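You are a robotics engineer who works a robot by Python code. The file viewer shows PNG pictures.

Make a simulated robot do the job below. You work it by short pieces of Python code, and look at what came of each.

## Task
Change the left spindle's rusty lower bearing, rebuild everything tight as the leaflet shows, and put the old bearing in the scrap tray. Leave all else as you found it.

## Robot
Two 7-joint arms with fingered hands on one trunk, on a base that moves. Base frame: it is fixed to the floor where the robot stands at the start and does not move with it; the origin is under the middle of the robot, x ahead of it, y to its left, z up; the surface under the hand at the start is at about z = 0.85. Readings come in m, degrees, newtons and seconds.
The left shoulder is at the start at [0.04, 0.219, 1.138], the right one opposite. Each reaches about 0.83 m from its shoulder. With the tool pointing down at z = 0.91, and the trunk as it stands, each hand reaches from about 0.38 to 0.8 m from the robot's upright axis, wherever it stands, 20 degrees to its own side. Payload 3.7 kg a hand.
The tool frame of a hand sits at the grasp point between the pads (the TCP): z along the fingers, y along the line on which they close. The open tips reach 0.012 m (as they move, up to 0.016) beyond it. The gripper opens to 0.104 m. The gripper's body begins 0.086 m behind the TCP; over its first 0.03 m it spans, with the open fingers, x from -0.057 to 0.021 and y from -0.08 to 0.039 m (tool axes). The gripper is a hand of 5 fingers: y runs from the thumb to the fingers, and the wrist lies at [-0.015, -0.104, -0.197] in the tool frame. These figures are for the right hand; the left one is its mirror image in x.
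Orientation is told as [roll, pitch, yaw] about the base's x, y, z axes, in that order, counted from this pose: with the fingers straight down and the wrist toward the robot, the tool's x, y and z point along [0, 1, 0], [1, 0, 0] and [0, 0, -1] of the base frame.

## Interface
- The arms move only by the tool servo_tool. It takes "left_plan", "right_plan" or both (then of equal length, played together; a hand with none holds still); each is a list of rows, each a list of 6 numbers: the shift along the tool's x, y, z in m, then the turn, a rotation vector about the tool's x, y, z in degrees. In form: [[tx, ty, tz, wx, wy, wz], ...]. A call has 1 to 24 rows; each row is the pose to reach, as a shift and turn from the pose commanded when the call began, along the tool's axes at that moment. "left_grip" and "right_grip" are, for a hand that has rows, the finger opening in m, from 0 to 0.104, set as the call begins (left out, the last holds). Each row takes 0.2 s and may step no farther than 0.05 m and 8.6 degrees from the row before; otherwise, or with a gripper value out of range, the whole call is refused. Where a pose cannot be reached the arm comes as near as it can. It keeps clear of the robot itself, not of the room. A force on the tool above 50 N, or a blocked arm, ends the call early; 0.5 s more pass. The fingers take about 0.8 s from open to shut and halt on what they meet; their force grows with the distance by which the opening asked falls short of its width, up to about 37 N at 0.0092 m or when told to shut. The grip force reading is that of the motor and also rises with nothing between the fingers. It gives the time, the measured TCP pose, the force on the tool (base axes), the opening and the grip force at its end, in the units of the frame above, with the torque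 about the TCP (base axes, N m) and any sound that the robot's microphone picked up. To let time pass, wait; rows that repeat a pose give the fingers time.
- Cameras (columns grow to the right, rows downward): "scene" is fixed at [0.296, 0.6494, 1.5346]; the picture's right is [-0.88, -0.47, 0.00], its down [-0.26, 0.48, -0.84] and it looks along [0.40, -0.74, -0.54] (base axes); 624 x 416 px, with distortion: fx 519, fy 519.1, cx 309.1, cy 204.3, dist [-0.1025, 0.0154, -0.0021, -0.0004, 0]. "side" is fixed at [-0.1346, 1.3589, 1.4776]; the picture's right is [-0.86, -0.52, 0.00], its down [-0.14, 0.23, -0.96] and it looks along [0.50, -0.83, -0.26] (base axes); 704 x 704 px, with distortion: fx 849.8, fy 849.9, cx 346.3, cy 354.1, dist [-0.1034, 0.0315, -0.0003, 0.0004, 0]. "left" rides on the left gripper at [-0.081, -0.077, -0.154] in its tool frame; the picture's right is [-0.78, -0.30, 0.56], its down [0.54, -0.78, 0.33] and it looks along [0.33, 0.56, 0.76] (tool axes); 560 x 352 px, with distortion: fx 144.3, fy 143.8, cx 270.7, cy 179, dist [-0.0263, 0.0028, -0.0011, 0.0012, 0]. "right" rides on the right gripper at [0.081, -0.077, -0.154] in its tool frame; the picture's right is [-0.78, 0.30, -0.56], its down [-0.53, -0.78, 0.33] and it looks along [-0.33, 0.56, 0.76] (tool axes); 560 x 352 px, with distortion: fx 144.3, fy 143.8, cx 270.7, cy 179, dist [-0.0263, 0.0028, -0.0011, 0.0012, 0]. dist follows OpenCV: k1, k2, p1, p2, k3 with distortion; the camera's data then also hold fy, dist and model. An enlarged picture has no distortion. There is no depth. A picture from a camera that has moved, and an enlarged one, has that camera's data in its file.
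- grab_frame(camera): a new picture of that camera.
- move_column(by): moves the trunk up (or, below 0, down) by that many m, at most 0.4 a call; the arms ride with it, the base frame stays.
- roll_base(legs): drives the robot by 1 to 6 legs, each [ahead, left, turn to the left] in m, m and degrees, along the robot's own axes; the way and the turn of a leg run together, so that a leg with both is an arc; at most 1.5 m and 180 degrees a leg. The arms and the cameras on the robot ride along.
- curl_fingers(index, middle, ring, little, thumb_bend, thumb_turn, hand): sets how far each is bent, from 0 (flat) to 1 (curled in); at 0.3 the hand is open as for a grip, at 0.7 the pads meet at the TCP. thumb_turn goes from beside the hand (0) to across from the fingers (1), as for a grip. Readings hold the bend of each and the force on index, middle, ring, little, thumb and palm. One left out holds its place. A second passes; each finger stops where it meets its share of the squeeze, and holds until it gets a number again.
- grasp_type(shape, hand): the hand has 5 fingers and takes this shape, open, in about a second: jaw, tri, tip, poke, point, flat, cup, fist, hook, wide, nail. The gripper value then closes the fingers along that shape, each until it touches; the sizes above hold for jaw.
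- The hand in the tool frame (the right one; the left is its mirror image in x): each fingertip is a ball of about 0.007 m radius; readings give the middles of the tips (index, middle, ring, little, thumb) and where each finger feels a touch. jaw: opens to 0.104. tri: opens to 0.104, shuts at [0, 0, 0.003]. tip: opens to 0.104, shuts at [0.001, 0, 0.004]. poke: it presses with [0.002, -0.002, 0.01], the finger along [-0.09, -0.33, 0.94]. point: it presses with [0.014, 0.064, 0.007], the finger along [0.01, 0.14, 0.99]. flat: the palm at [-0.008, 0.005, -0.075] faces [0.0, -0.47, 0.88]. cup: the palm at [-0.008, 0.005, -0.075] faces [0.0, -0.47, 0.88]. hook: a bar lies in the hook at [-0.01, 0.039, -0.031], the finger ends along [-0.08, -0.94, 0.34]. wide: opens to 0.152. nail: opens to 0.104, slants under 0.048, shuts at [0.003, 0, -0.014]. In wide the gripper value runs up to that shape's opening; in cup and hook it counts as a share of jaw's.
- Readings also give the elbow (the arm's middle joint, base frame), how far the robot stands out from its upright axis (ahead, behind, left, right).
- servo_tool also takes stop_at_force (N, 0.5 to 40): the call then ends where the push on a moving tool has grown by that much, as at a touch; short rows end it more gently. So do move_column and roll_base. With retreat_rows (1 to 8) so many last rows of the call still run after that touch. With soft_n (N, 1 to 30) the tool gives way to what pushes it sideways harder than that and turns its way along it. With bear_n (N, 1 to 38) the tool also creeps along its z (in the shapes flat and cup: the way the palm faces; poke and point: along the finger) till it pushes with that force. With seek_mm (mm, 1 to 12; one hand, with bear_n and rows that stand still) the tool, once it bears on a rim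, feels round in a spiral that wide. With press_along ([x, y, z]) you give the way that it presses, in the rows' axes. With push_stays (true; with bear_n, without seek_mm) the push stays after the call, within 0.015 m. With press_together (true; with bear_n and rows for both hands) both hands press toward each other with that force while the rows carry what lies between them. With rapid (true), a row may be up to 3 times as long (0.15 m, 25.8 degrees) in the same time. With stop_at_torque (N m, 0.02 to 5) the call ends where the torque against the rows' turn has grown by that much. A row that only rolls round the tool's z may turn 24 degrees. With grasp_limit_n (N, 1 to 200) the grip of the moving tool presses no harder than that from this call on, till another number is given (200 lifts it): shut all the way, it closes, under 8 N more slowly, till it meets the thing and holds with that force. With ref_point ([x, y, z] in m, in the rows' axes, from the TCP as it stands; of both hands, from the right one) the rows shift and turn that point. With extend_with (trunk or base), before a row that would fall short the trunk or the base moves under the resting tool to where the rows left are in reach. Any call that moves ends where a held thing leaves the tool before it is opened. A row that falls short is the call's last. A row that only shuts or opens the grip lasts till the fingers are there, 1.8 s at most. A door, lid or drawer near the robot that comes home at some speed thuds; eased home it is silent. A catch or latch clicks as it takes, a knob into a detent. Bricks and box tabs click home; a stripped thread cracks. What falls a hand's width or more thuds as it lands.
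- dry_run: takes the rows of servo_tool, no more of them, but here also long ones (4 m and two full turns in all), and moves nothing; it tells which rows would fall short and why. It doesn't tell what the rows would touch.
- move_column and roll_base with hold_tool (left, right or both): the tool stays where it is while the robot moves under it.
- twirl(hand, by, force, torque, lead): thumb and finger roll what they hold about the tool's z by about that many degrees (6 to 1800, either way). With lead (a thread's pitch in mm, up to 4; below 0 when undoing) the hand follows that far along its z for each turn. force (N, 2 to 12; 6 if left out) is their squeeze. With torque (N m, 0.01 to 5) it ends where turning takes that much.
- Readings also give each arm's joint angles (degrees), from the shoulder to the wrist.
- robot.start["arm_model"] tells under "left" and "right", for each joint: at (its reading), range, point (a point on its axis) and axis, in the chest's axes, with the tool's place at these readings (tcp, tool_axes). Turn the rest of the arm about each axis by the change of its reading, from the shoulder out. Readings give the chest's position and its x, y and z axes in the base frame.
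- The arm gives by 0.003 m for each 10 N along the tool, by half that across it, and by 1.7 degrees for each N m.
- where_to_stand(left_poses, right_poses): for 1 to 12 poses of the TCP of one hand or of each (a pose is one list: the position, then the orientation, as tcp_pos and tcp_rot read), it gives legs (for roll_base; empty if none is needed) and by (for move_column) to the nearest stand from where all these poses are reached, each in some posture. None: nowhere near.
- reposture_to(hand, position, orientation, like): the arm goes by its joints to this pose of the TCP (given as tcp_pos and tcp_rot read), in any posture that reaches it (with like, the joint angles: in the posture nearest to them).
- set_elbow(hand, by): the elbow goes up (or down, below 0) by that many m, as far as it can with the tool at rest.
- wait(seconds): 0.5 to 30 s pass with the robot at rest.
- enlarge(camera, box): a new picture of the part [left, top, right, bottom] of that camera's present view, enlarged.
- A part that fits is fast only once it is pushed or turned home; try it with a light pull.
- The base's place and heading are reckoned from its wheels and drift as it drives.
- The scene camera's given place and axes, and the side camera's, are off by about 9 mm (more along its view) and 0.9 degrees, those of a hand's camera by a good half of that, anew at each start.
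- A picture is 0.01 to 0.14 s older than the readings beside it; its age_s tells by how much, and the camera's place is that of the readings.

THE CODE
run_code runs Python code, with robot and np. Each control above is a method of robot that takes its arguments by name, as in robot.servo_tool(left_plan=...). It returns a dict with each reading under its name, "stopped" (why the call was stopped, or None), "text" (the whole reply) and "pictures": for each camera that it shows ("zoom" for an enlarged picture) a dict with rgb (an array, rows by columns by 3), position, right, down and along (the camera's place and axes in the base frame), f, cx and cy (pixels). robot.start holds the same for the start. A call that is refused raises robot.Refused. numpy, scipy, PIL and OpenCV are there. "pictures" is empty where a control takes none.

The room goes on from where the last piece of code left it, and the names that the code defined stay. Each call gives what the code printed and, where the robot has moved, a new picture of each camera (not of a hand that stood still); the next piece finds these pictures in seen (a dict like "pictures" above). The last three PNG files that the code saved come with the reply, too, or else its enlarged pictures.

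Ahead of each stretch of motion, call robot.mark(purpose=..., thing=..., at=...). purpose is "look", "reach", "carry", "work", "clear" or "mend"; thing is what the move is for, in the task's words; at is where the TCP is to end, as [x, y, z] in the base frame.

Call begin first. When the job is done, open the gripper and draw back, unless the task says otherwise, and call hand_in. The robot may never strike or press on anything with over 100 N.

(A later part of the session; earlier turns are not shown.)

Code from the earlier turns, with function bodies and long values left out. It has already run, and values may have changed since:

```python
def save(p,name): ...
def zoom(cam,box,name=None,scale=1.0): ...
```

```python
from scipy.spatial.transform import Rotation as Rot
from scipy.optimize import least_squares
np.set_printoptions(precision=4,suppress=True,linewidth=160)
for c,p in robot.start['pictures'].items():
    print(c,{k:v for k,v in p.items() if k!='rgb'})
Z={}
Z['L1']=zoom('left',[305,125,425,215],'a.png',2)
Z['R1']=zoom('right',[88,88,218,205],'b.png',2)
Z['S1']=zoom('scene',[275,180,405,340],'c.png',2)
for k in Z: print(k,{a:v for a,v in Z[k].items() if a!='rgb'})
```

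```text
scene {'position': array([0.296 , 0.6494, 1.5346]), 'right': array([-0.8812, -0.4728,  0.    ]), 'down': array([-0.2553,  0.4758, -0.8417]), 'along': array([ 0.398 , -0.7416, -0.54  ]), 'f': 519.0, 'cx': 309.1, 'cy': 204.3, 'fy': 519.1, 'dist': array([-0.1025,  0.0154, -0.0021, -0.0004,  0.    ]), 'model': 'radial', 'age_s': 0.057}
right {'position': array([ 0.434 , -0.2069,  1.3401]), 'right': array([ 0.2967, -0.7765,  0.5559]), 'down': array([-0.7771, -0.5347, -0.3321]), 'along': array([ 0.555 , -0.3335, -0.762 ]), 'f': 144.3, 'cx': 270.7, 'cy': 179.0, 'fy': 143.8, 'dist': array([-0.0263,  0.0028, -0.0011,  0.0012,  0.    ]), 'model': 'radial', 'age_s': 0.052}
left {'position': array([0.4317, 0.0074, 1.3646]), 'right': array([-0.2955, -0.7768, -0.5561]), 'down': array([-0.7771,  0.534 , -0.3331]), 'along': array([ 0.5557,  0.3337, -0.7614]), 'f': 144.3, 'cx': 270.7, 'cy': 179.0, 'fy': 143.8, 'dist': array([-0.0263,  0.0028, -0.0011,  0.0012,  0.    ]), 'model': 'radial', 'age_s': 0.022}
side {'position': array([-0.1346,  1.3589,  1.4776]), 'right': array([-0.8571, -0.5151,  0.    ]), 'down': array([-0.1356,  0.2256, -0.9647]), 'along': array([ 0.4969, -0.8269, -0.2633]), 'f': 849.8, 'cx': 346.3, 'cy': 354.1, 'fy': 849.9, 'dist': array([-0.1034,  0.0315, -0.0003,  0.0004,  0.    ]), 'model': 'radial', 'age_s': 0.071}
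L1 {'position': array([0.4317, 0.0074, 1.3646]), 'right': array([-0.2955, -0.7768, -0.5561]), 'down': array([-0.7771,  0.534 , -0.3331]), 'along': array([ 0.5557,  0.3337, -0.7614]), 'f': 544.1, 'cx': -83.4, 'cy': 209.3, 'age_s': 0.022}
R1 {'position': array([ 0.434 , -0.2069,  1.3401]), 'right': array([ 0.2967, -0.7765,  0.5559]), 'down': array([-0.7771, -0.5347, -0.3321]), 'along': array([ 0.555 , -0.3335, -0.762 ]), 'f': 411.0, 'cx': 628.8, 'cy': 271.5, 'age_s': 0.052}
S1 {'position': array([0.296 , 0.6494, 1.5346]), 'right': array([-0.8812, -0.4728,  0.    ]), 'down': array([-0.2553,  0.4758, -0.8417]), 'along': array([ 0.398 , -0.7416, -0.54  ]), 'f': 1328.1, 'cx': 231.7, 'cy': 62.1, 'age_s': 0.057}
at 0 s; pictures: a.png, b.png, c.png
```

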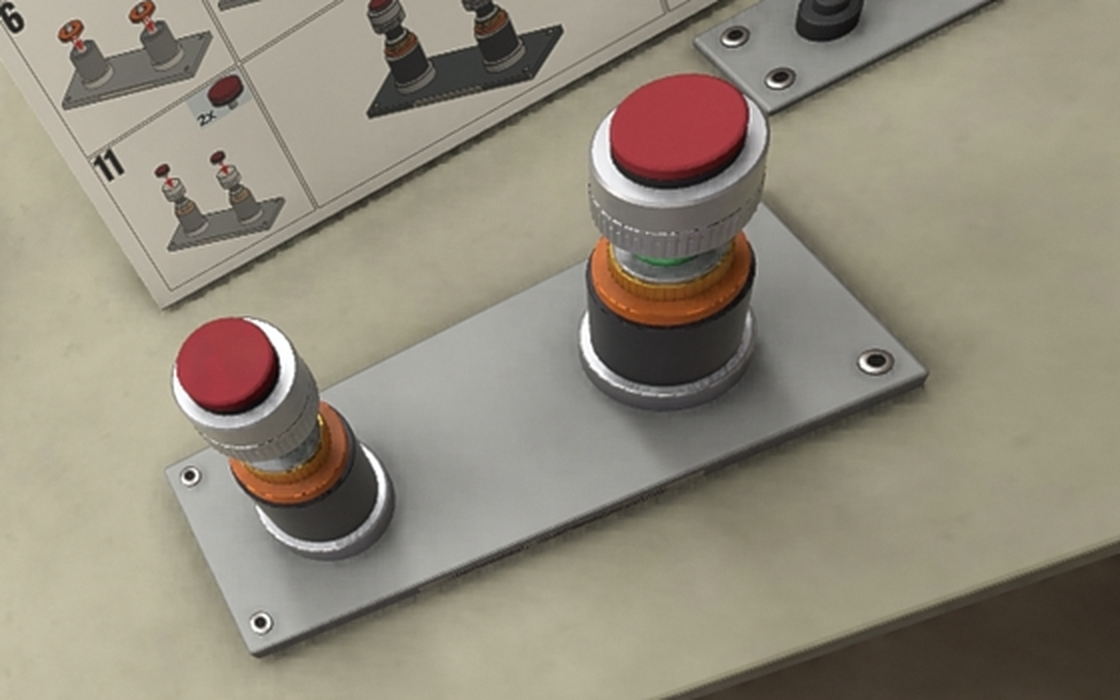

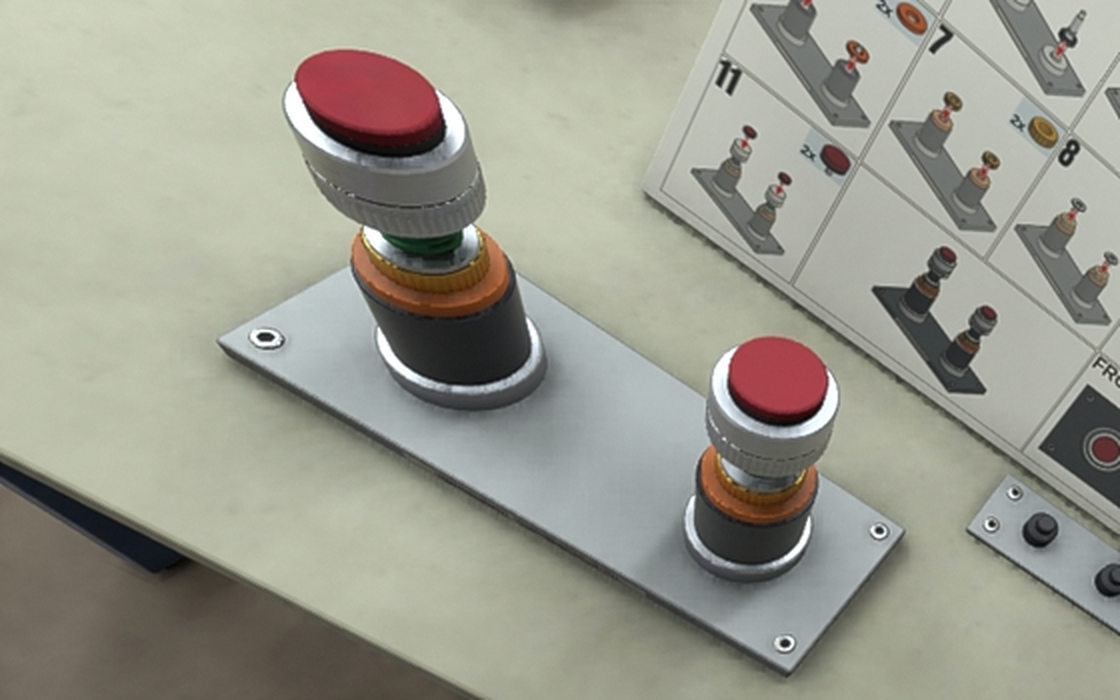

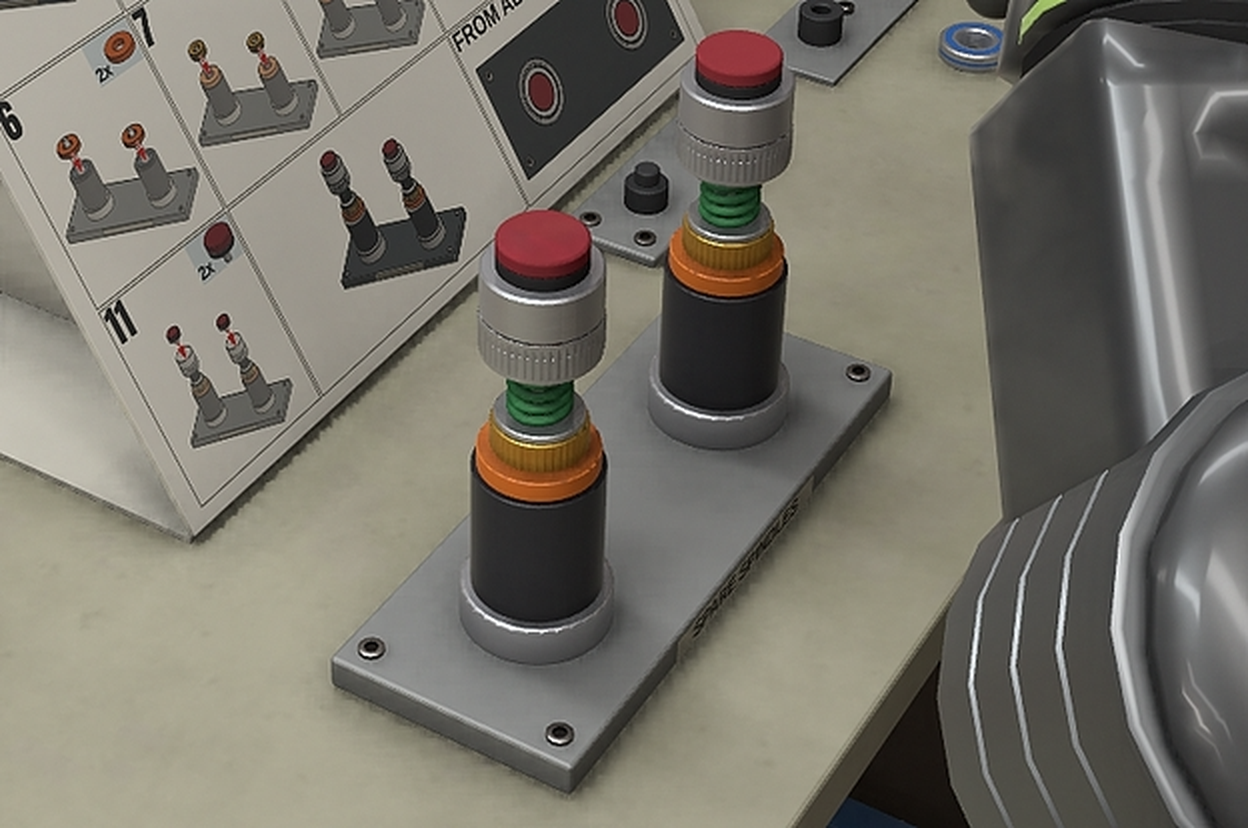

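```python
R0=np.array([[0,1,0],[1,0,0],[0,0,-1.]]).T
def rpy2R(rpy): return Rot.from_euler('xyz',rpy,degrees=True).as_matrix()@R0
def R2rpy(R): return Rot.from_matrix(R@R0.T).as_euler('xyz',degrees=True)
def camR(p):
    M=np.array([p['right'],p['down'],p['along']]).T
    U,_,Vt=np.linalg.svd(M); return U@Vt
OBS=[]  # (cam, pic meta, name, u, v, sigma)
def meta(p): return dict(pos=np.array(p['position']),R=camR(p),f=p['f'],cx=p['cx'],cy=p['cy'])
def addobs(cam,p,s,d,sig=0.7):
    m=meta(p)
    for n,(u,v) in d.items():
        OBS.append((cam,m,n,(u+.5)/s-.5,(v+.5)/s-.5,sig))
addobs('side',zoom('side',[340,345,465,470]),1.6,dict(FL=(162,934),NL=(467,1017),NR=(1028,700),capL=(452,177),capR=(794,38),pFL=(579,553),pNR=(898,464),s1=(1031,320),ss=(1086,339)),1.0)
addobs('side',zoom('side',[400,340,510,450]),1.6,dict(s1=(558,415),s2=(680,356),ss=(620,436),nb=(883,477),NR=(554,846),pFL=(46,679),pNR=(406,578),capR=(289,96)),1.0)
addobs('scene',zoom('scene',[325,160,425,235]),2,dict(s1=(664,241),s2=(775,135),ss=(719,231),p1=(291,582),pFL=(169,687),pNL=(286,728),capR=(489,335),nb=(992,303)),1.0)
addobs('scene',Z['S1'],2,dict(FL=(371,646),NL=(559,732),NR=(858,371),capL=(543,237),capR=(740,54),pFL=(590,217),pNL=(645,237)))
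addobs('left',Z['L1'],2,dict(FL=(189,475),NL=(260,622),NR=(876,359),capL=(226,360),capR=(679,121),pFL=(735,35),pNL=(780,77)))
addobs('right',Z['R1'],2,dict(NL=(265,337),FR=(880,530),NR=(785,643),capL=(367,92),capR=(779,376),pFL=(1015,492),pNL=(991,524)))
addobs('left',zoom('left',[440,55,540,118]),2,dict(s1=(364,346),s2=(699,165),ss=(497,298),nb=(828,425)),1.0)
addobs('left',zoom('left',[365,95,455,152]),2,dict(pFL=(284,424),pNL=(354,490),pFR=(755,170),pNR=(849,232),p1=(436,360),p2=(693,222),capR=(199,560)),1.0)
addobs('right',zoom('right',[205,160,305,235]),2,dict(FR=(96,156),pFL=(315,94),pNL=(277,146),pFR=(534,248),pNR=(505,301),p1=(368,145),p2=(484,229),s1=(711,391),s2=(815,465),ss=(750,436),nb=(694,582)))
CAMS=['scene','side','left','right']
CAL={c:np.zeros(6) for c in CAMS}
def corr(cam,m,cal=None):
    c=CAL[cam] if cal is None else cal
    return m['pos']+m['R']@c[:3], m['R']@Rot.from_rotvec(c[3:]).as_matrix()
def proj(cam,m,X,cal=None):
    pos,R=corr(cam,m,cal); q=(np.atleast_2d(X)-pos)@R
    return np.stack([m['f']*q[:,0]/q[:,2]+m['cx'],m['f']*q[:,1]/q[:,2]+m['cy']],1)
def ray(cam,m,u,v,s=1):
    pos,R=corr(cam,m); u=(u+.5)/s-.5; v=(v+.5)/s-.5
    d=R@np.array([(u-m['cx'])/m['f'],(v-m['cy'])/m['f'],1]); return pos,d/np.linalg.norm(d)
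def onz(cam,m,u,v,z,s=1):
    p,d=ray(cam,m,u,v,s); return p+d*(z-p[2])/d[2]
PT={}
def BA(extra=None,verbose=True):
    names=sorted({o[2] for o in OBS})
    x0=np.concatenate([CAL[c] for c in CAMS]+[PT.get(n,np.array([.55,-.1,.87])) for n in names])
    def unpack(x):
        return {c:x[6*i:6*i+6] for i,c in enumerate(CAMS)},{n:x[24+3*i:27+3*i] for i,n in enumerate(names)}
    def res(x):
        cal,P=unpack(x); r=[]
        for cam,m,n,u,v,s in OBS: r+=list((proj(cam,m,P[n],cal[cam])[0]-[u,v])/s)
        for c in CAMS:
            k=1 if c in('scene','side') else .55
            r+=list(cal[c][:3]/(k*np.array([.005,.005,.008])))+list(cal[c][3:]/(k*np.radians(.55)))
        for g in (['FL','NL','NR','FR'],['pFL','pNL','pFR','pNR'],['s1','s2'],['p1','p2'],['capL','capR']):
            for a in g[1:]: r.append((P[a][2]-P[g[0]][2])/.0002)
        if extra: r+=list(extra(cal,P))
        return np.array(r)
    s=least_squares(res,x0,loss='soft_l1',f_scale=2,x_scale=.001)
    cal,P=unpack(s.x); CAL.update(cal); PT.update(P)
    cov=np.linalg.inv(s.jac.T@s.jac); sd=np.sqrt(np.diag(cov)); csd,psd=unpack(sd)
    if verbose:
        print('rms',np.sqrt(np.mean(s.fun[:2*len(OBS)]**2)))
        for c in CAMS: print(c,cal[c][:3]*1000,np.degrees(cal[c][3:]),'sd',csd[c][:3]*1000)
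        for n in names: print(n,P[n],psd[n]*1000)
    return s
s=BA()
```

```text
rms 0.3611222915972946
scene [ 2.4702  2.047  -5.1461] [ 0.0988  0.1061 -0.0238] sd [2.6708 2.8549 3.9813]
side [-0.2507  2.252  -0.3095] [-0.0766 -0.767  -0.2703] sd [3.8488 3.6084 7.0476]
left [  1.7645  -3.7106 -13.4506] [ 0.2263  0.253  -0.3756] sd [2.1633 2.4145 3.218 ]
right [-3.8435 -2.0127  1.1083] [-0.3852 -0.4533  0.6016] sd [2.8623 2.3595 3.0958]
FL [0.6492 0.0523 0.8684] [3.2911 2.7194 3.7614]
FR [ 0.6316 -0.1853  0.8684] [3.4623 3.1037 3.7667]
NL [0.5714 0.0582 0.8684] [3.0795 2.6521 3.7507]
NR [ 0.5538 -0.1795  0.8684] [3.2316 3.0552 3.7677]
capL [0.6065 0.0063 1.0321] [2.9369 2.5394 3.2813]
capR [ 0.596  -0.1331  1.0321] [3.0535 2.7337 3.2903]
nb [ 0.6011 -0.4651  0.8631] [3.813  4.5996 4.1908]
p1 [ 0.6869 -0.2632  0.8765] [3.6737 3.4226 4.0508]
p2 [ 0.6821 -0.3188  0.8765] [3.7601 3.6631 4.0548]
pFL [ 0.7025 -0.2378  0.8606] [3.6862 3.3572 4.0686]
pFR [ 0.6944 -0.3458  0.8606] [3.8643 3.8307 4.0741]
pNL [ 0.6745 -0.2356  0.8606] [3.6082 3.3214 4.0654]
pNR [ 0.6663 -0.3438  0.8606] [3.7298 3.7914 4.0785]
s1 [ 0.6732 -0.4397  0.8732] [3.9747 4.4753 4.2404]
s2 [ 0.6686 -0.4997  0.8732] [4.0732 4.8707 4.2489]
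ss [ 0.6712 -0.4714  0.86  ] [4.0458 4.7056 4.311 ]
at 0 s; pictures: 023_zoom.png, 024_zoom.png, 025_zoom.png
```

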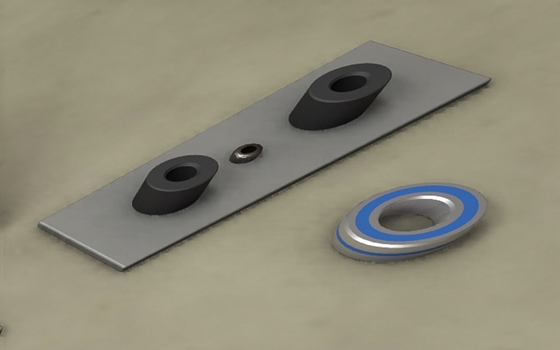

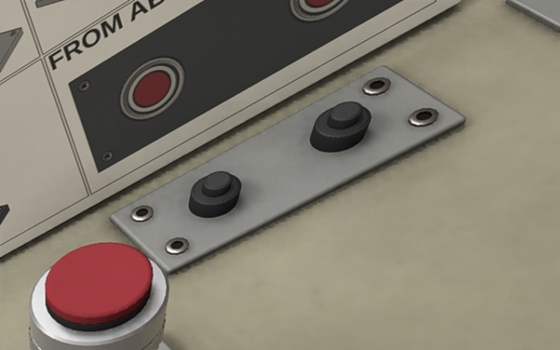

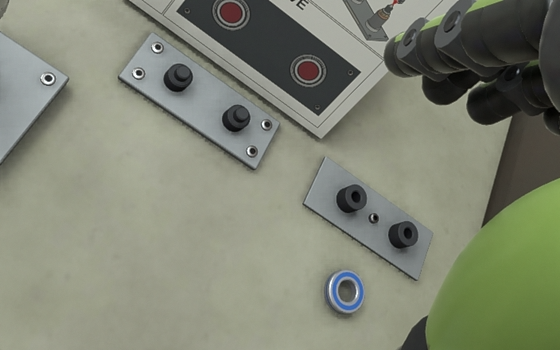

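```python
def rz(cam,m,ax,u,v,s):
    # silhouette point -> radius and height about vertical axis ax
    p,d=ray(cam,m,u,v,s); dh=d[:2]; t=((np.array(ax[:2])-p[:2])@dh)/(dh@dh); X=p+t*d
    return np.linalg.norm(X[:2]-ax[:2]),X[2]
def frontz(cam,m,ax,r,u,v,s):
    p,d=ray(cam,m,u,v,s); a=d[:2]@d[:2]; b=2*d[:2]@(p[:2]-ax[:2]); c=(p[:2]-ax[:2])@(p[:2]-ax[:2])-r*r
    t=(-b-np.sqrt(b*b-4*a*c))/(2*a); return (p+t*d)[2]
ps=zoom('side',[340,345,465,470]); ms=meta(ps); ax=PT['capL']
for n,(ul,ur,v),fr in [('cap',(377,528,190),[(452,199),(452,222),(452,248)]),('chuck',(351,552,270),[(452,262),(450,346),(450,405),(450,416)]),('knurl',(347,553,360),[]),('spring',(393,502,465),[(447,514)]),('washer',(372,523,510),[(447,530),(447,539)]),('nut',(365,529,545),[(447,545),(447,594)]),('orange',(343,550,590),[(447,611),(447,639)]),('housing',(333,556,700),[(445,648),(443,882)]),('flange',(311,571,880),[(441,895),(441,958)])]:
    a=rz('side',ms,ax,ul,v,1.6); b=rz('side',ms,ax,ur,v,1.6); r=(a[0]+b[0])/2
    print(n,'D=%.1f'%(2000*r),[round(frontz('side',ms,ax,r,u,vv,1.6),4) for u,vv in fr])
# table height from the plate's corner
c=onz('side',ms,484,1052,0.866,1.6); print(c, rz('side',ms,c,484,1106,1.6))
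zt=0.8535
p=zoom('scene',[0,100,624,416],'a.png',2); m=meta(p)
p2=zoom('side',[140,250,580,600],'b.png',1.5)
```

```text
cap D=31.7 [np.float64(1.0319), np.float64(1.0269), np.float64(1.0212)]
chuck D=42.3 [np.float64(1.0198), np.float64(1.0015), np.float64(0.9886), np.float64(0.9862)]
knurl D=43.5 []
spring D=23.1 [np.float64(0.9614)]
washer D=32.1 [np.float64(0.9593), np.float64(0.9573)]
nut D=34.9 [np.float64(0.9565), np.float64(0.9456)]
orange D=44.1 [np.float64(0.9434), np.float64(0.9372)]
housing D=47.7 [np.float64(0.9358), np.float64(0.8832)]
flange D=56.0 [np.float64(0.8819), np.float64(0.8676)]
[0.5622 0.0678 0.866 ] (np.float64(0.00018980474753062964), np.float64(0.8540085145252204))
at 0 s; pictures: a.png, b.png
```

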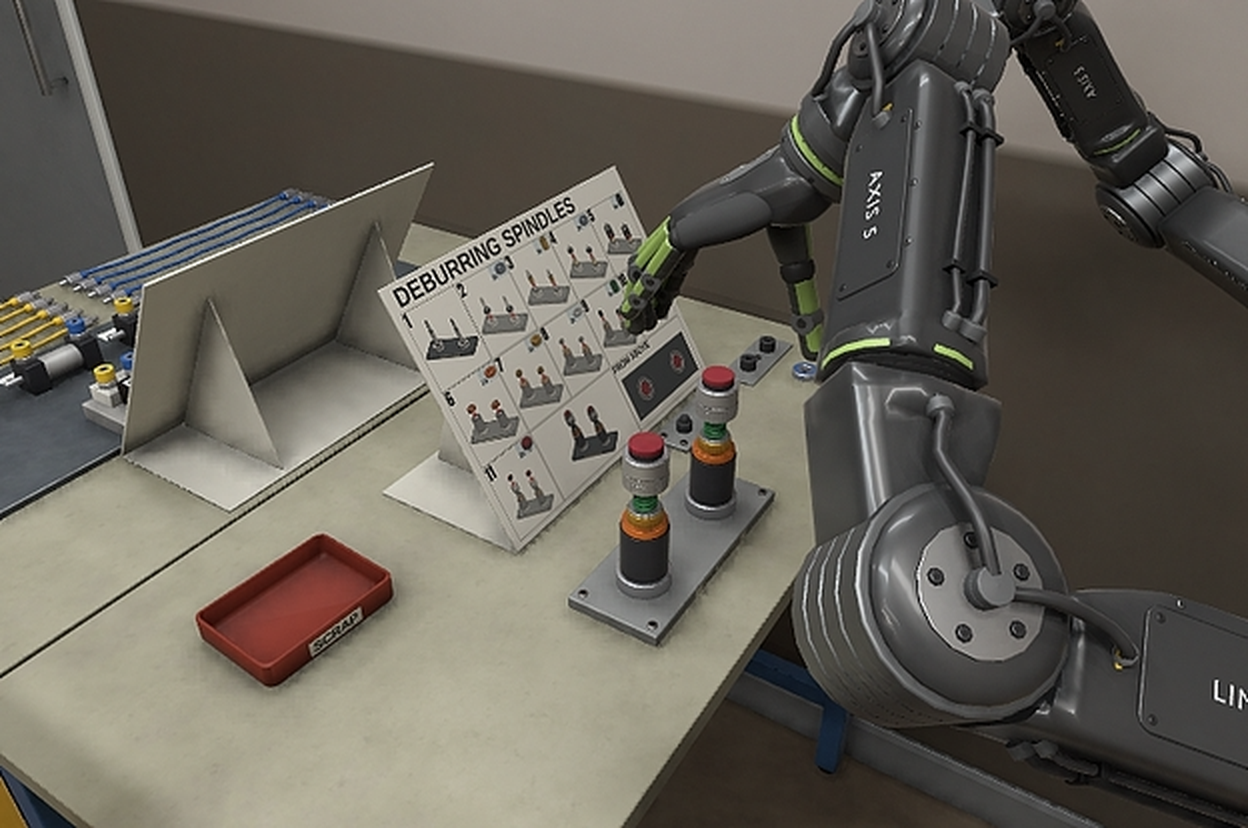

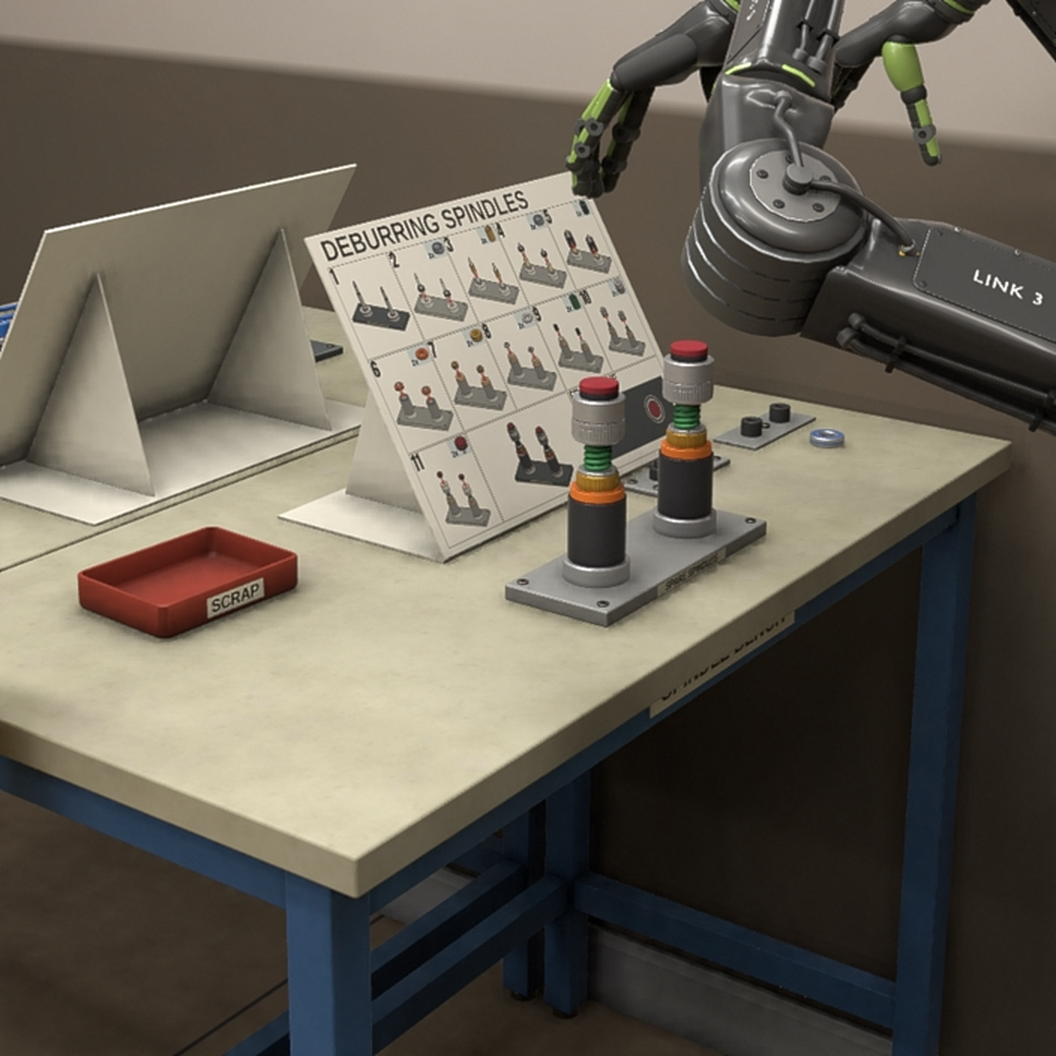

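```python
m2=meta(p2); zt=0.854
def tri(obs):
    A=np.zeros((3,3)); b=np.zeros(3)
    for o in obs:
        p_,d=ray(*o); M=np.eye(3)-np.outer(d,d); A+=M; b+=M@p_
    return np.linalg.solve(A,b)
for n,a,b in [('leaf BL',(516,551),(444,561)),('leaf TL',(379,290),(305,238)),('leaf backL',(384,494),(279,516)),('tray nl',(272,668),(163,607)),('tray fl',(197,617),(80,574)),('tray fr',(322,535),(216,528)),('tray nr',(391,574),(297,556))]:
    print(n,tri([('scene',m,*a,2),('side',m2,*b,1.5)]))
print('table corners',onz('side',m2,357,860,zt,1.5),onz('side',m2,1010,441,zt,1.5))
print('leaf BR',onz('right',meta(zoom('right',[205,160,305,235])),643,279,zt+.002,2))
ST=robot.start
def pose(h,r=None):
    r=r or ST
    return np.array(r[h+'_tcp_pos']),rpy2R(r[h+'_tcp_rot'])
def row(p0,Ra,p1,Rb):
    return list(Ra.T@(np.array(p1)-p0))+list(Rot.from_matrix(Ra.T@Rb).as_rotvec(degrees=True))
def dry(h,poses):
    p0,Ra=pose(h)
    r=robot.dry_run(**{h+'_plan':[row(p0,Ra,p[:3],rpy2R(p[3:])) for p in poses]})
    return r
for h,P in [('left',[[.6065,.006,1.06,0,0,0],[.6065,.006,.9,0,0,0]]),('left',[[.6065,.006,1.06,0,0,-40],[.6065,.006,.9,0,0,-40]]),('right',[[.6065,.006,1.06,0,0,40],[.673,-.44,.9,0,0,0]]),('left',[[.6065,.006,1.06,0,0,-40],[.673,-.44,.9,0,0,-60]])]:
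    print(h,P,dry(h,P)['text'])
```

```text
leaf BL [0.7482 0.0192 0.8548]
leaf TL [0.8942 0.0104 1.1178]
leaf backL [0.9286 0.0129 0.8588]
tray nl [0.8361 0.2733 0.8817]
tray fl [0.9354 0.262  0.8853]
tray fr [0.9151 0.1189 0.8837]
tray nr [0.82   0.129  0.8805]
table corners [0.5175 0.4672 0.854 ] [ 0.4451 -0.5684  0.854 ]
leaf BR [ 0.7125 -0.3987  0.856 ]
left [[0.6065, 0.006, 1.06, 0, 0, 0], [0.6065, 0.006, 0.9, 0, 0, 0]] every row is in reach
left fingertips at the last pose, as now bent (base frame): [[0.663, 0.0, 0.899], [0.664, 0.017, 0.898], [0.665, 0.034, 0.902], [0.662, 0.049, 0.921], [0.546, 0.006, 0.9]]
left [[0.6065, 0.006, 1.06, 0, 0, -40], [0.6065, 0.006, 0.9, 0, 0, -40]] every row is in reach
left fingertips at the last pose, as now bent (base frame): [[0.645, -0.036, 0.899], [0.657, -0.023, 0.898], [0.668, -0.011, 0.902], [0.676, 0.003, 0.921], [0.559, 0.044, 0.9]]
right [[0.6065, 0.006, 1.06, 0, 0, 40], [0.673, -0.44, 0.9, 0, 0, 0]] right hand would fall short: row 2 (row 2: joint 7 at its end (1 is at the shoulder); short by 0.057 m and 5.0 degrees; another posture of the arm reaches the last pose; with extend_with the robot looks for a place from which the rows are in reach)
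right fingertips at the last pose, as now bent (base frame): [[0.729, -0.433, 0.897], [0.73, -0.45, 0.896], [0.73, -0.467, 0.9], [0.728, -0.482, 0.919], [0.612, -0.439, 0.898]]
left [[0.6065, 0.006, 1.06, 0, 0, -40], [0.673, -0.44, 0.9, 0, 0, -60]] left hand would fall short: row 2 (row 2: joint 2 at its end (1 is at the shoulder); short by 0.295 m and 12.0 degrees; no clear posture reaches the last pose from here; it does with the base 0.212 m ahead and -0.212 to the left; with extend_with the robot looks for a place from which the rows are in reach)
left fingertips at the last pose, as now bent (base frame): [[0.694, -0.493, 0.899], [0.71, -0.485, 0.898], [0.725, -0.478, 0.902], [0.736, -0.468, 0.921], [0.641, -0.389, 0.9]]
at 0 s; pictures: scene, side, 029_zoom.png
```

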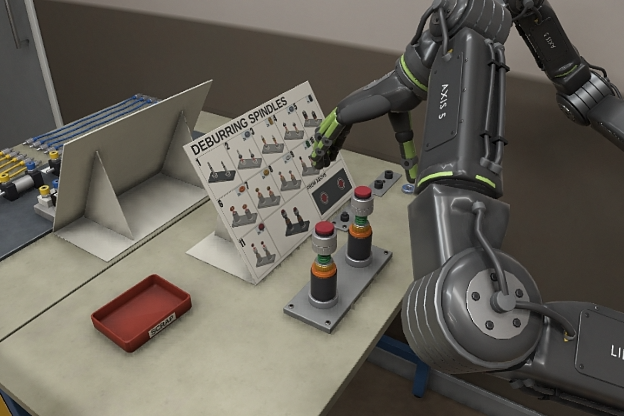

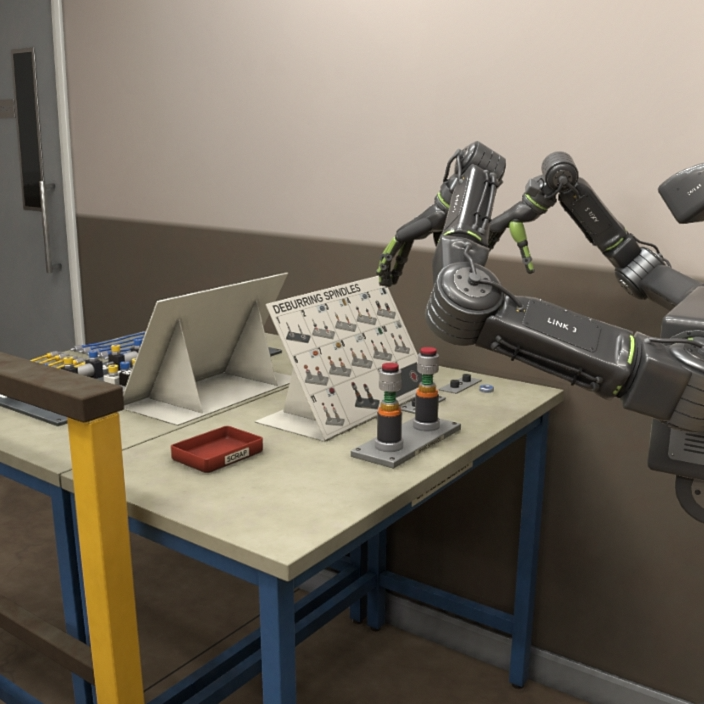

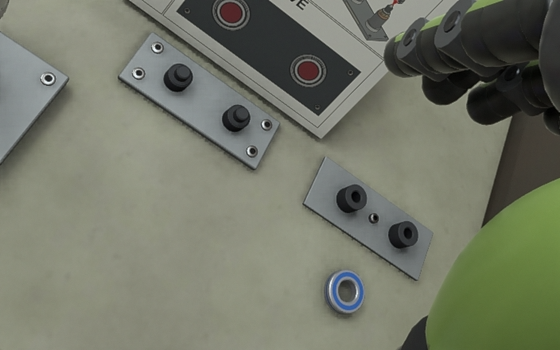

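```python
AM=robot.start['arm_model']
def fk(h,q,full=False):
    a=AM[h]; R=np.eye(3); t=np.zeros(3); pts=[]; axs=[]
    for i in range(7):
        p_=np.array(a['point'][i]); w=np.array(a['axis'][i]); w=w/np.linalg.norm(w)
        pts.append(R@p_+t); axs.append(R@w)
        Ri=Rot.from_rotvec(w*np.radians(q[i]-a['at'][i])).as_matrix()
        t=t+R@(p_-Ri@p_); R=R@Ri
    T=np.array(a['tool_axes']).T
    if full: return R@np.array(a['tcp'])+t,R@T,np.array(pts),np.array(axs)
    return R@np.array(a['tcp'])+t,R@T
def ik(h,pos,R,chest,q0=None,it=60):
    a=AM[h]; lo,hi=np.array(a['range']).T; q=np.array(a['at'] if q0 is None else q0,float); mid=(lo+hi)/2
    tgt=np.array(pos)-chest
    for k in range(it):
        p_,Rr,pts,axs=fk(h,q,True)
        e=np.concatenate([tgt-p_,0.3*Rot.from_matrix(R@Rr.T).as_rotvec()])
        J=np.vstack([np.cross(axs,p_-pts).T,0.3*axs.T])
        Jp=J.T@np.linalg.inv(J@J.T+1e-4*np.eye(6))
        g=-(np.exp((q-hi)/12)-np.exp((lo-q)/12))*0.15
        dq=Jp@e+(np.eye(7)-Jp@J)@g*(k<it-8)
        dq*=min(1,0.25/np.abs(dq).max()) if np.abs(dq).max()>0 else 1
        q=np.clip(q+np.degrees(dq),lo,hi)
    p_,Rr,pts,axs=fk(h,q,True)
    err=np.linalg.norm(tgt-p_)+0.3*Rot.from_matrix(R@Rr.T).magnitude()
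    return q,err,np.minimum(q-lo,hi-q).min(),pts[3]+chest
ch0=np.array(ST['chest position'])
for dx,dz in [(0,0),(.10,0),(.10,.06),(.14,.06)]:
    ch=ch0+[dx,0,dz]; print('--- base',dx,dz)
    for h,n,pos,rpys in [('left','chuck',[.6065,.006,1.0],[(0,0,y) for y in(30,0,-30,-60,-90,-120)]),
                  ('left','low',[.6065,.006,.89],[(-35,0,y) for y in(30,0,-30,-60)]),
                  ('left','lowlift',[.6065,.006,1.04],[(-35,0,y) for y in(30,0,-30,-60)]),
                  ('left','tray',[.86,.2,.875],[(-35,0,0),(-35,0,30),(-35,0,60),(0,-20,0)]),
                  ('right','bit',[.6065,.006,1.06],[(0,0,y) for y in(0,30,60,90)]),
                  ('right','sock',[.673,-.44,.89],[(0,0,y) for y in(-30,0,30,60)]),
                  ('right','low',[.6065,.006,.89],[(35,0,y) for y in(-60,-40,-20,0,30)]),
                  ('right','lowlift',[.6065,.006,1.04],[(35,0,y) for y in(-60,-40,-20,0,30)]),
                  ('right','nb',[.601,-.465,.865],[(35,0,y) for y in(-60,-40,-20,0,30)])]:
        out=[]
        for rpy in rpys:
            q,e,mg,el=ik(h,pos,rpy2R(rpy),ch,it=40)
            out.append('%s:%s'%(rpy[2],'%.0f'%mg if e<.002 else 'X%.0f'%(e*1000)))
        print(h,n,out)
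```

```text
--- base 0 0
left chuck ['30:22', '0:33', '-30:40', '-60:38', '-90:27', '-120:X44']
left low ['30:44', '0:50', '-30:42', '-60:X25']
left lowlift ['30:34', '0:49', '-30:42', '-60:X19']
left tray ['0:X147', '30:X105', '60:X74', '0:X72']
right bit ['0:29', '30:17', '60:X147', '90:X435']
right sock ['-30:34', '0:X58', '30:X418', '60:X603']
right low ['-60:22', '-40:15', '-20:15', '0:33', '30:X5']
right lowlift ['-60:18', '-40:27', '-20:30', '0:43', '30:10']
right nb ['-60:20', '-40:48', '-20:5', '0:X217', '30:X388']
--- base 0.1 0
left chuck ['30:20', '0:26', '-30:37', '-60:43', '-90:35', '-120:21']
left low ['30:29', '0:34', '-30:52', '-60:41']
left lowlift ['30:24', '0:33', '-30:47', '-60:32']
left tray ['0:X26', '30:43', '60:41', '0:47']
right bit ['0:24', '30:32', '60:X15', '90:X244']
right sock ['-30:32', '0:8', '30:X258', '60:X578']
right low ['-60:16', '-40:14', '-20:9', '0:22', '30:21']
right lowlift ['-60:16', '-40:19', '-20:29', '0:33', '30:30']
right nb ['-60:14', '-40:40', '-20:7', '0:X108', '30:X392']
--- base 0.1 0.06
left chuck ['30:20', '0:28', '-30:41', '-60:48', '-90:40', '-120:25']
left low ['30:34', '0:39', '-30:55', '-60:42']
left lowlift ['30:25', '0:32', '-30:49', '-60:35']
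left tray ['0:X51', '30:34', '60:37', '0:42']
right bit ['0:25', '30:36', '60:X10', '90:X255']
right sock ['-30:28', '0:9', '30:X289', '60:X588']
right low ['-60:19', '-40:10', '-20:2', '0:16', '30:16']
right lowlift ['-60:15', '-40:21', '-20:21', '0:32', '30:27']
right nb ['-60:4', '-40:28', '-20:3', '0:X157', '30:X408']
--- base 0.14 0.06
left chuck ['30:20', '0:26', '-30:32', '-60:39', '-90:42', '-120:28']
left low ['30:26', '0:30', '-30:46', '-60:48']
left lowlift ['30:18', '0:23', '-30:39', '-60:38']
left tray ['0:14', '30:52', '60:46', '0:52']
right bit ['0:23', '30:33', '60:6', '90:X206']
right sock ['-30:27', '0:13', '30:X255', '60:X581']
right low ['-60:15', '-40:10', '-20:X7', '0:11', '30:24']
right lowlift ['-60:16', '-40:18', '-20:19', '0:23', '30:34']
right nb ['-60:X19', '-40:9', '-20:0', '0:X145', '30:X422']
at 0 s; pictures: none, as the robot has not moved
```

```python
robot.mark(purpose='reach',thing='left spindle',at=[0.63,0.0885,1.2086])
r=robot.roll_base(legs=[[0.12,0,0]]); print(r['stopped'])
r=robot.grasp_type(shape='tip',hand='left')
r=robot.grasp_type(shape='tri',hand='right')
ST=r; print(r['text'])
```

```text
None
time_s: 3.8
left_tcp_pos: [0.626, 0.0903, 1.2096]
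left_tcp_rot: [0.1, 0.1, 0.2]
left_wrist_force: [-0.3, -0.4, 0.0]
left_torque: [-0.04, -0.06, -0.02]
left_opening: 0.0975
left_grasp_force: 0.1
left_shape: tip
left_bend: [0.31, 0.93, 0.95, 0.96, 0.3, 0.97]
left_finger forces: [0.0, 0.1, 0.0, 0.0, 0.0, 0.1]
left_fingertips: [[-0.001, 0.0579, 0.0021], [0.0089, -0.0038, -0.0465], [0.0255, -0.0068, -0.056], [0.0377, -0.0083, -0.0616], [-0.0006, -0.0599, 0.0013]]
left_joint angles: [108.2, 23.6, -62.4, 88.5, 71.3, -108.4, 57.6]
left_elbow: [0.4356, 0.3312, 1.2395]
right_tcp_pos: [0.6297, -0.287, 1.1857]
right_tcp_rot: [0.0, 0.0, 0.2]
right_wrist_force: [-0.1, 0.6, 0.0]
right_torque: [-0.02, 0.03, 0.0]
right_opening: 0.1022
right_grasp_force: 0.1
right_shape: tri
right_bend: [0.31, 0.3, 0.94, 0.93, 0.3, 0.97]
right_finger forces: [0.0, 0.1, 0.1, 0.1, 0.0, 0.1]
right_fingertips: [[0.0073, 0.0572, 0.0025], [-0.0079, 0.0584, 0.0042], [-0.0264, -0.0068, -0.053], [-0.0365, -0.0094, -0.0563], [0.0002, -0.058, 0.0024]]
right_joint angles: [95.8, 48.5, -48.4, 94.0, -109.8, 107.5, -145.0]
right_elbow: [0.3756, -0.4455, 1.175]
trunk travel left (down, up): [-0.375, 0.096]
robot x, y, heading: [0.1192, 0.0022, 0.4]
stands out: [0.586, 0.359, 0.405, 0.527]
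chest position: [0.1202, -0.0006, 1.137]
chest axes: [[1.0, 0.002, -0.0024], [-0.002, 1.0, 0.0009], [0.0024, -0.0009, 1.0]]
at 4 s; pictures: scene, right, left, side
```

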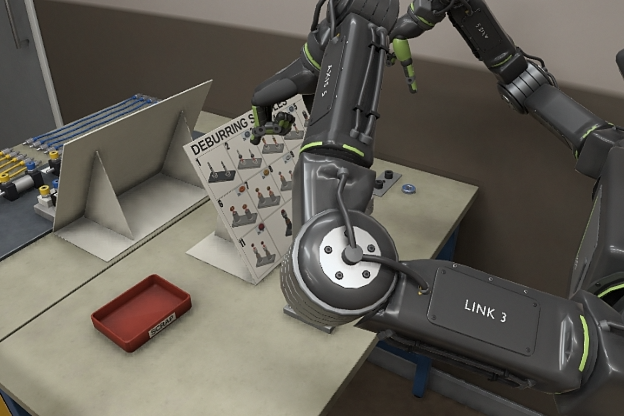

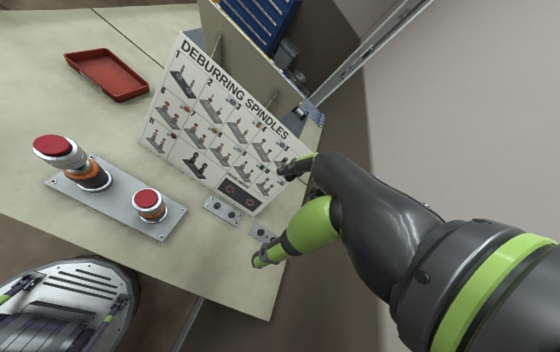

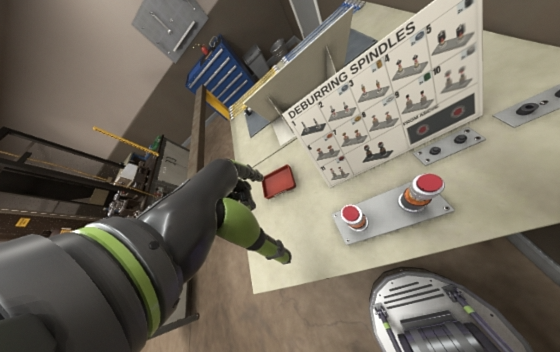

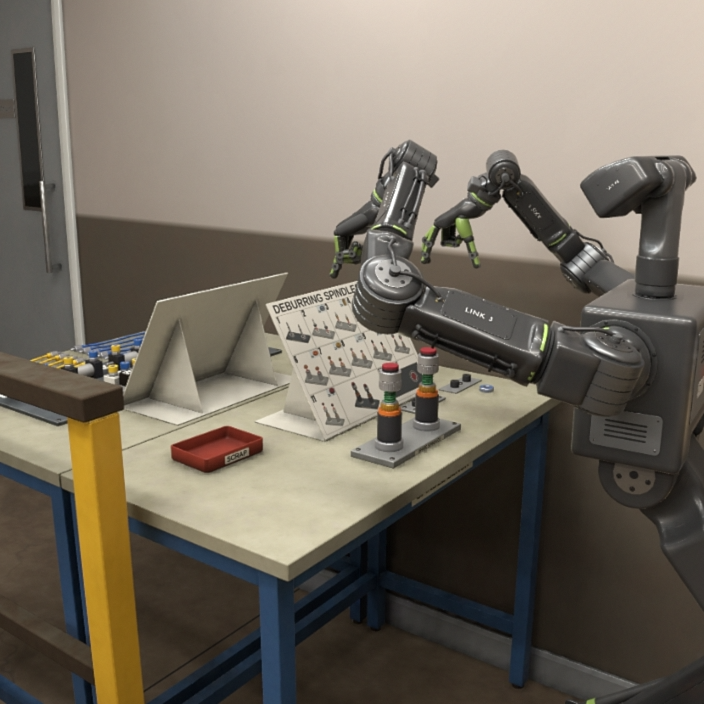

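```python
Z['sideL']=zoom('side',[305,180,415,290],'a.png',1.5)
Z['sideR']=zoom('side',[405,170,515,280],'b.png',1.5)
Z['sceneL']=zoom('scene',[235,55,345,150],'c.png',2)
```

```text
at 8 s; pictures: a.png, b.png, c.png
```

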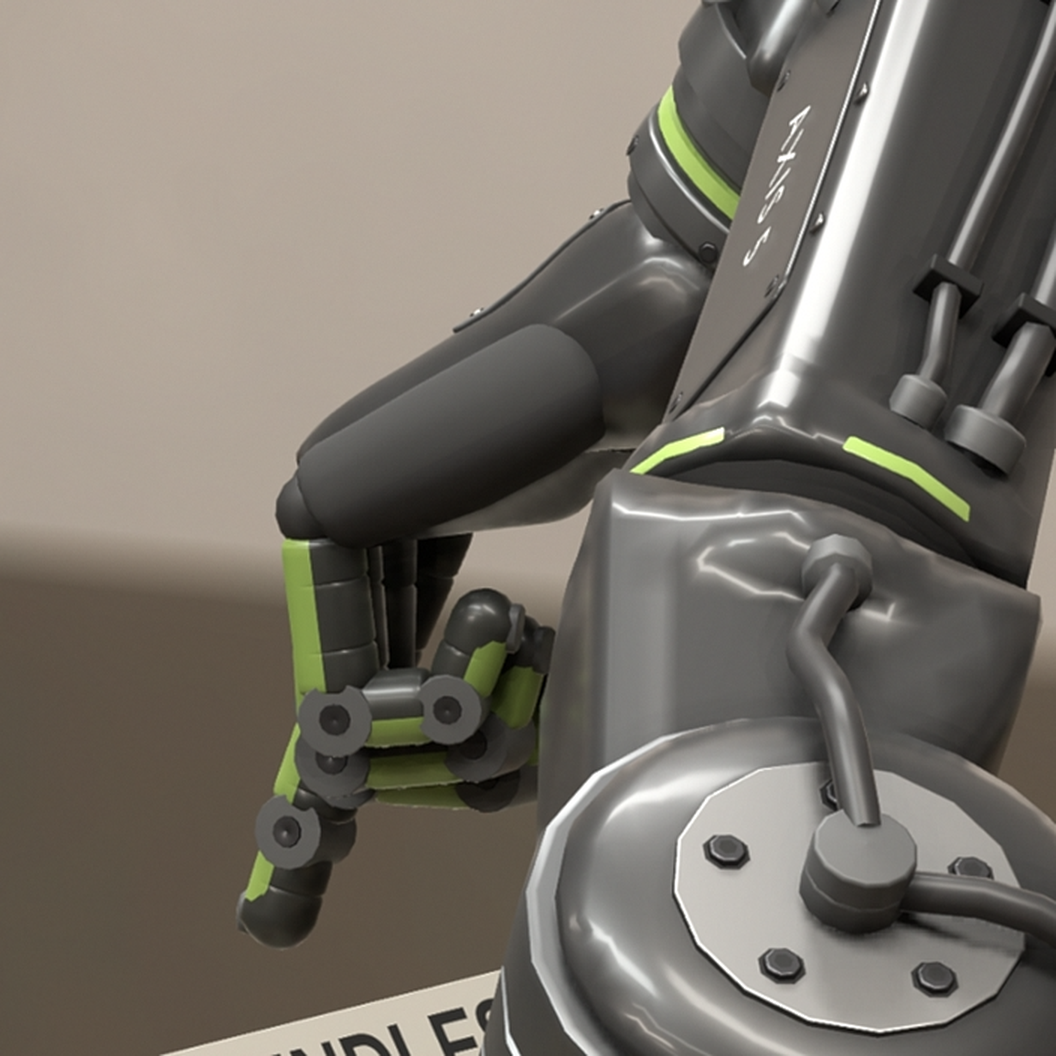

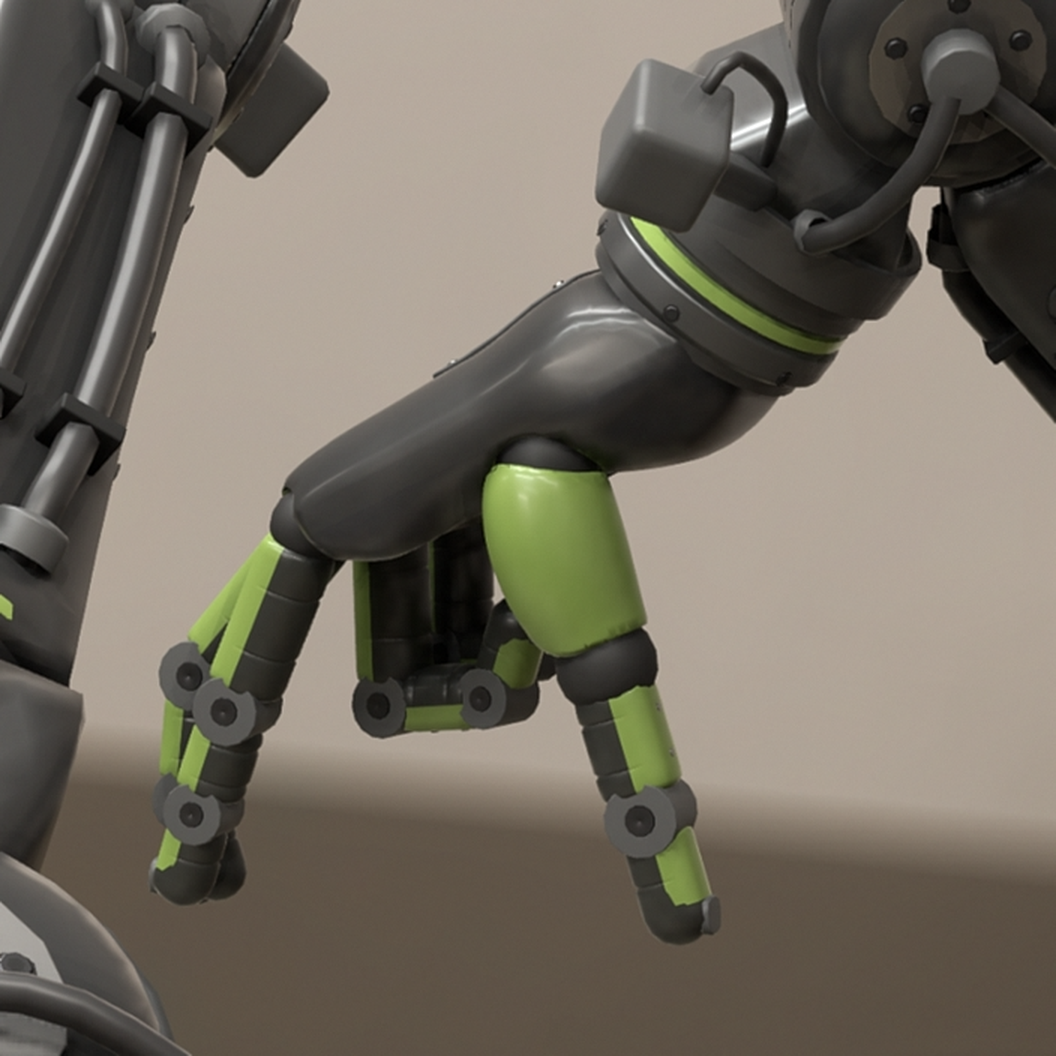

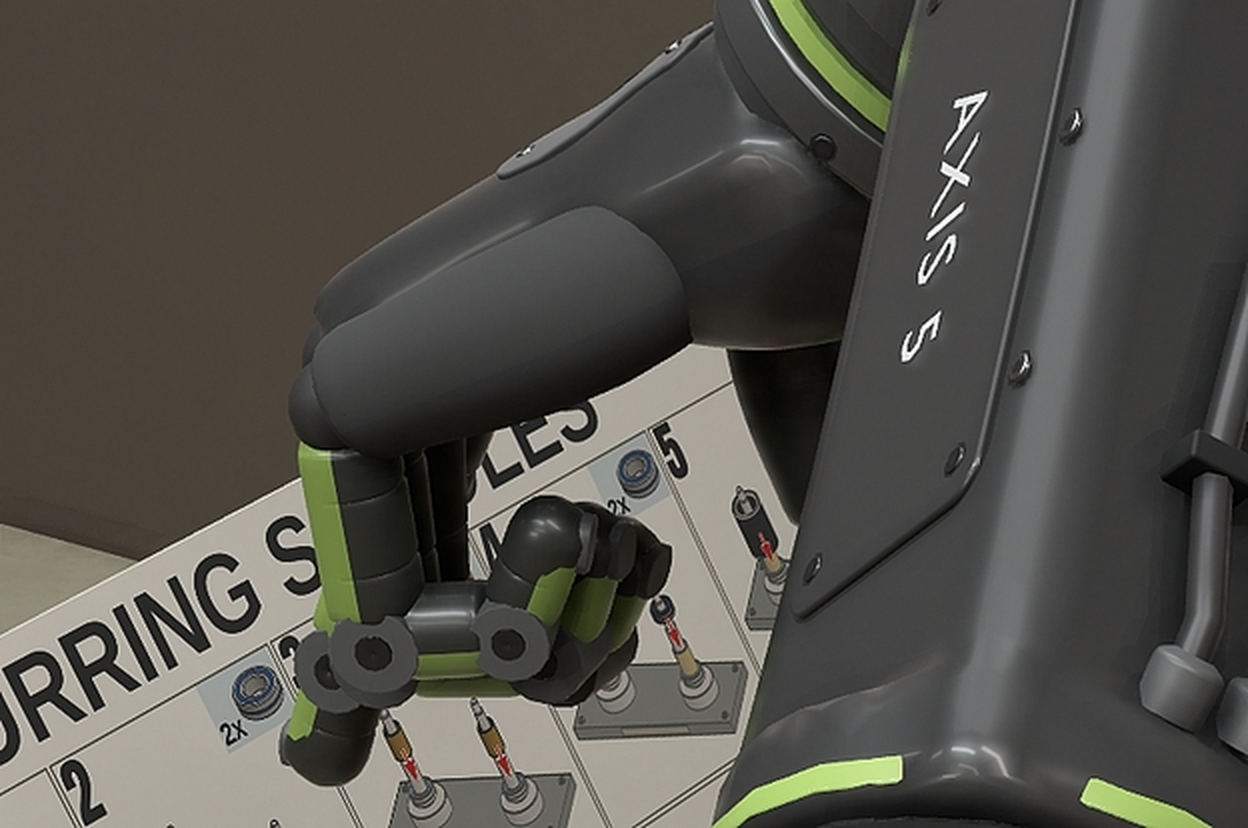

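```python
Z['L2']=zoom('left',[325,165,465,255],'a.png',2)
Z['R2']=zoom('right',[25,125,195,250],'b.png',2)
Z['L3']=zoom('left',[405,80,560,175],'c.png',2)
```

```text
at 11 s; pictures: a.png, b.png, c.png
```

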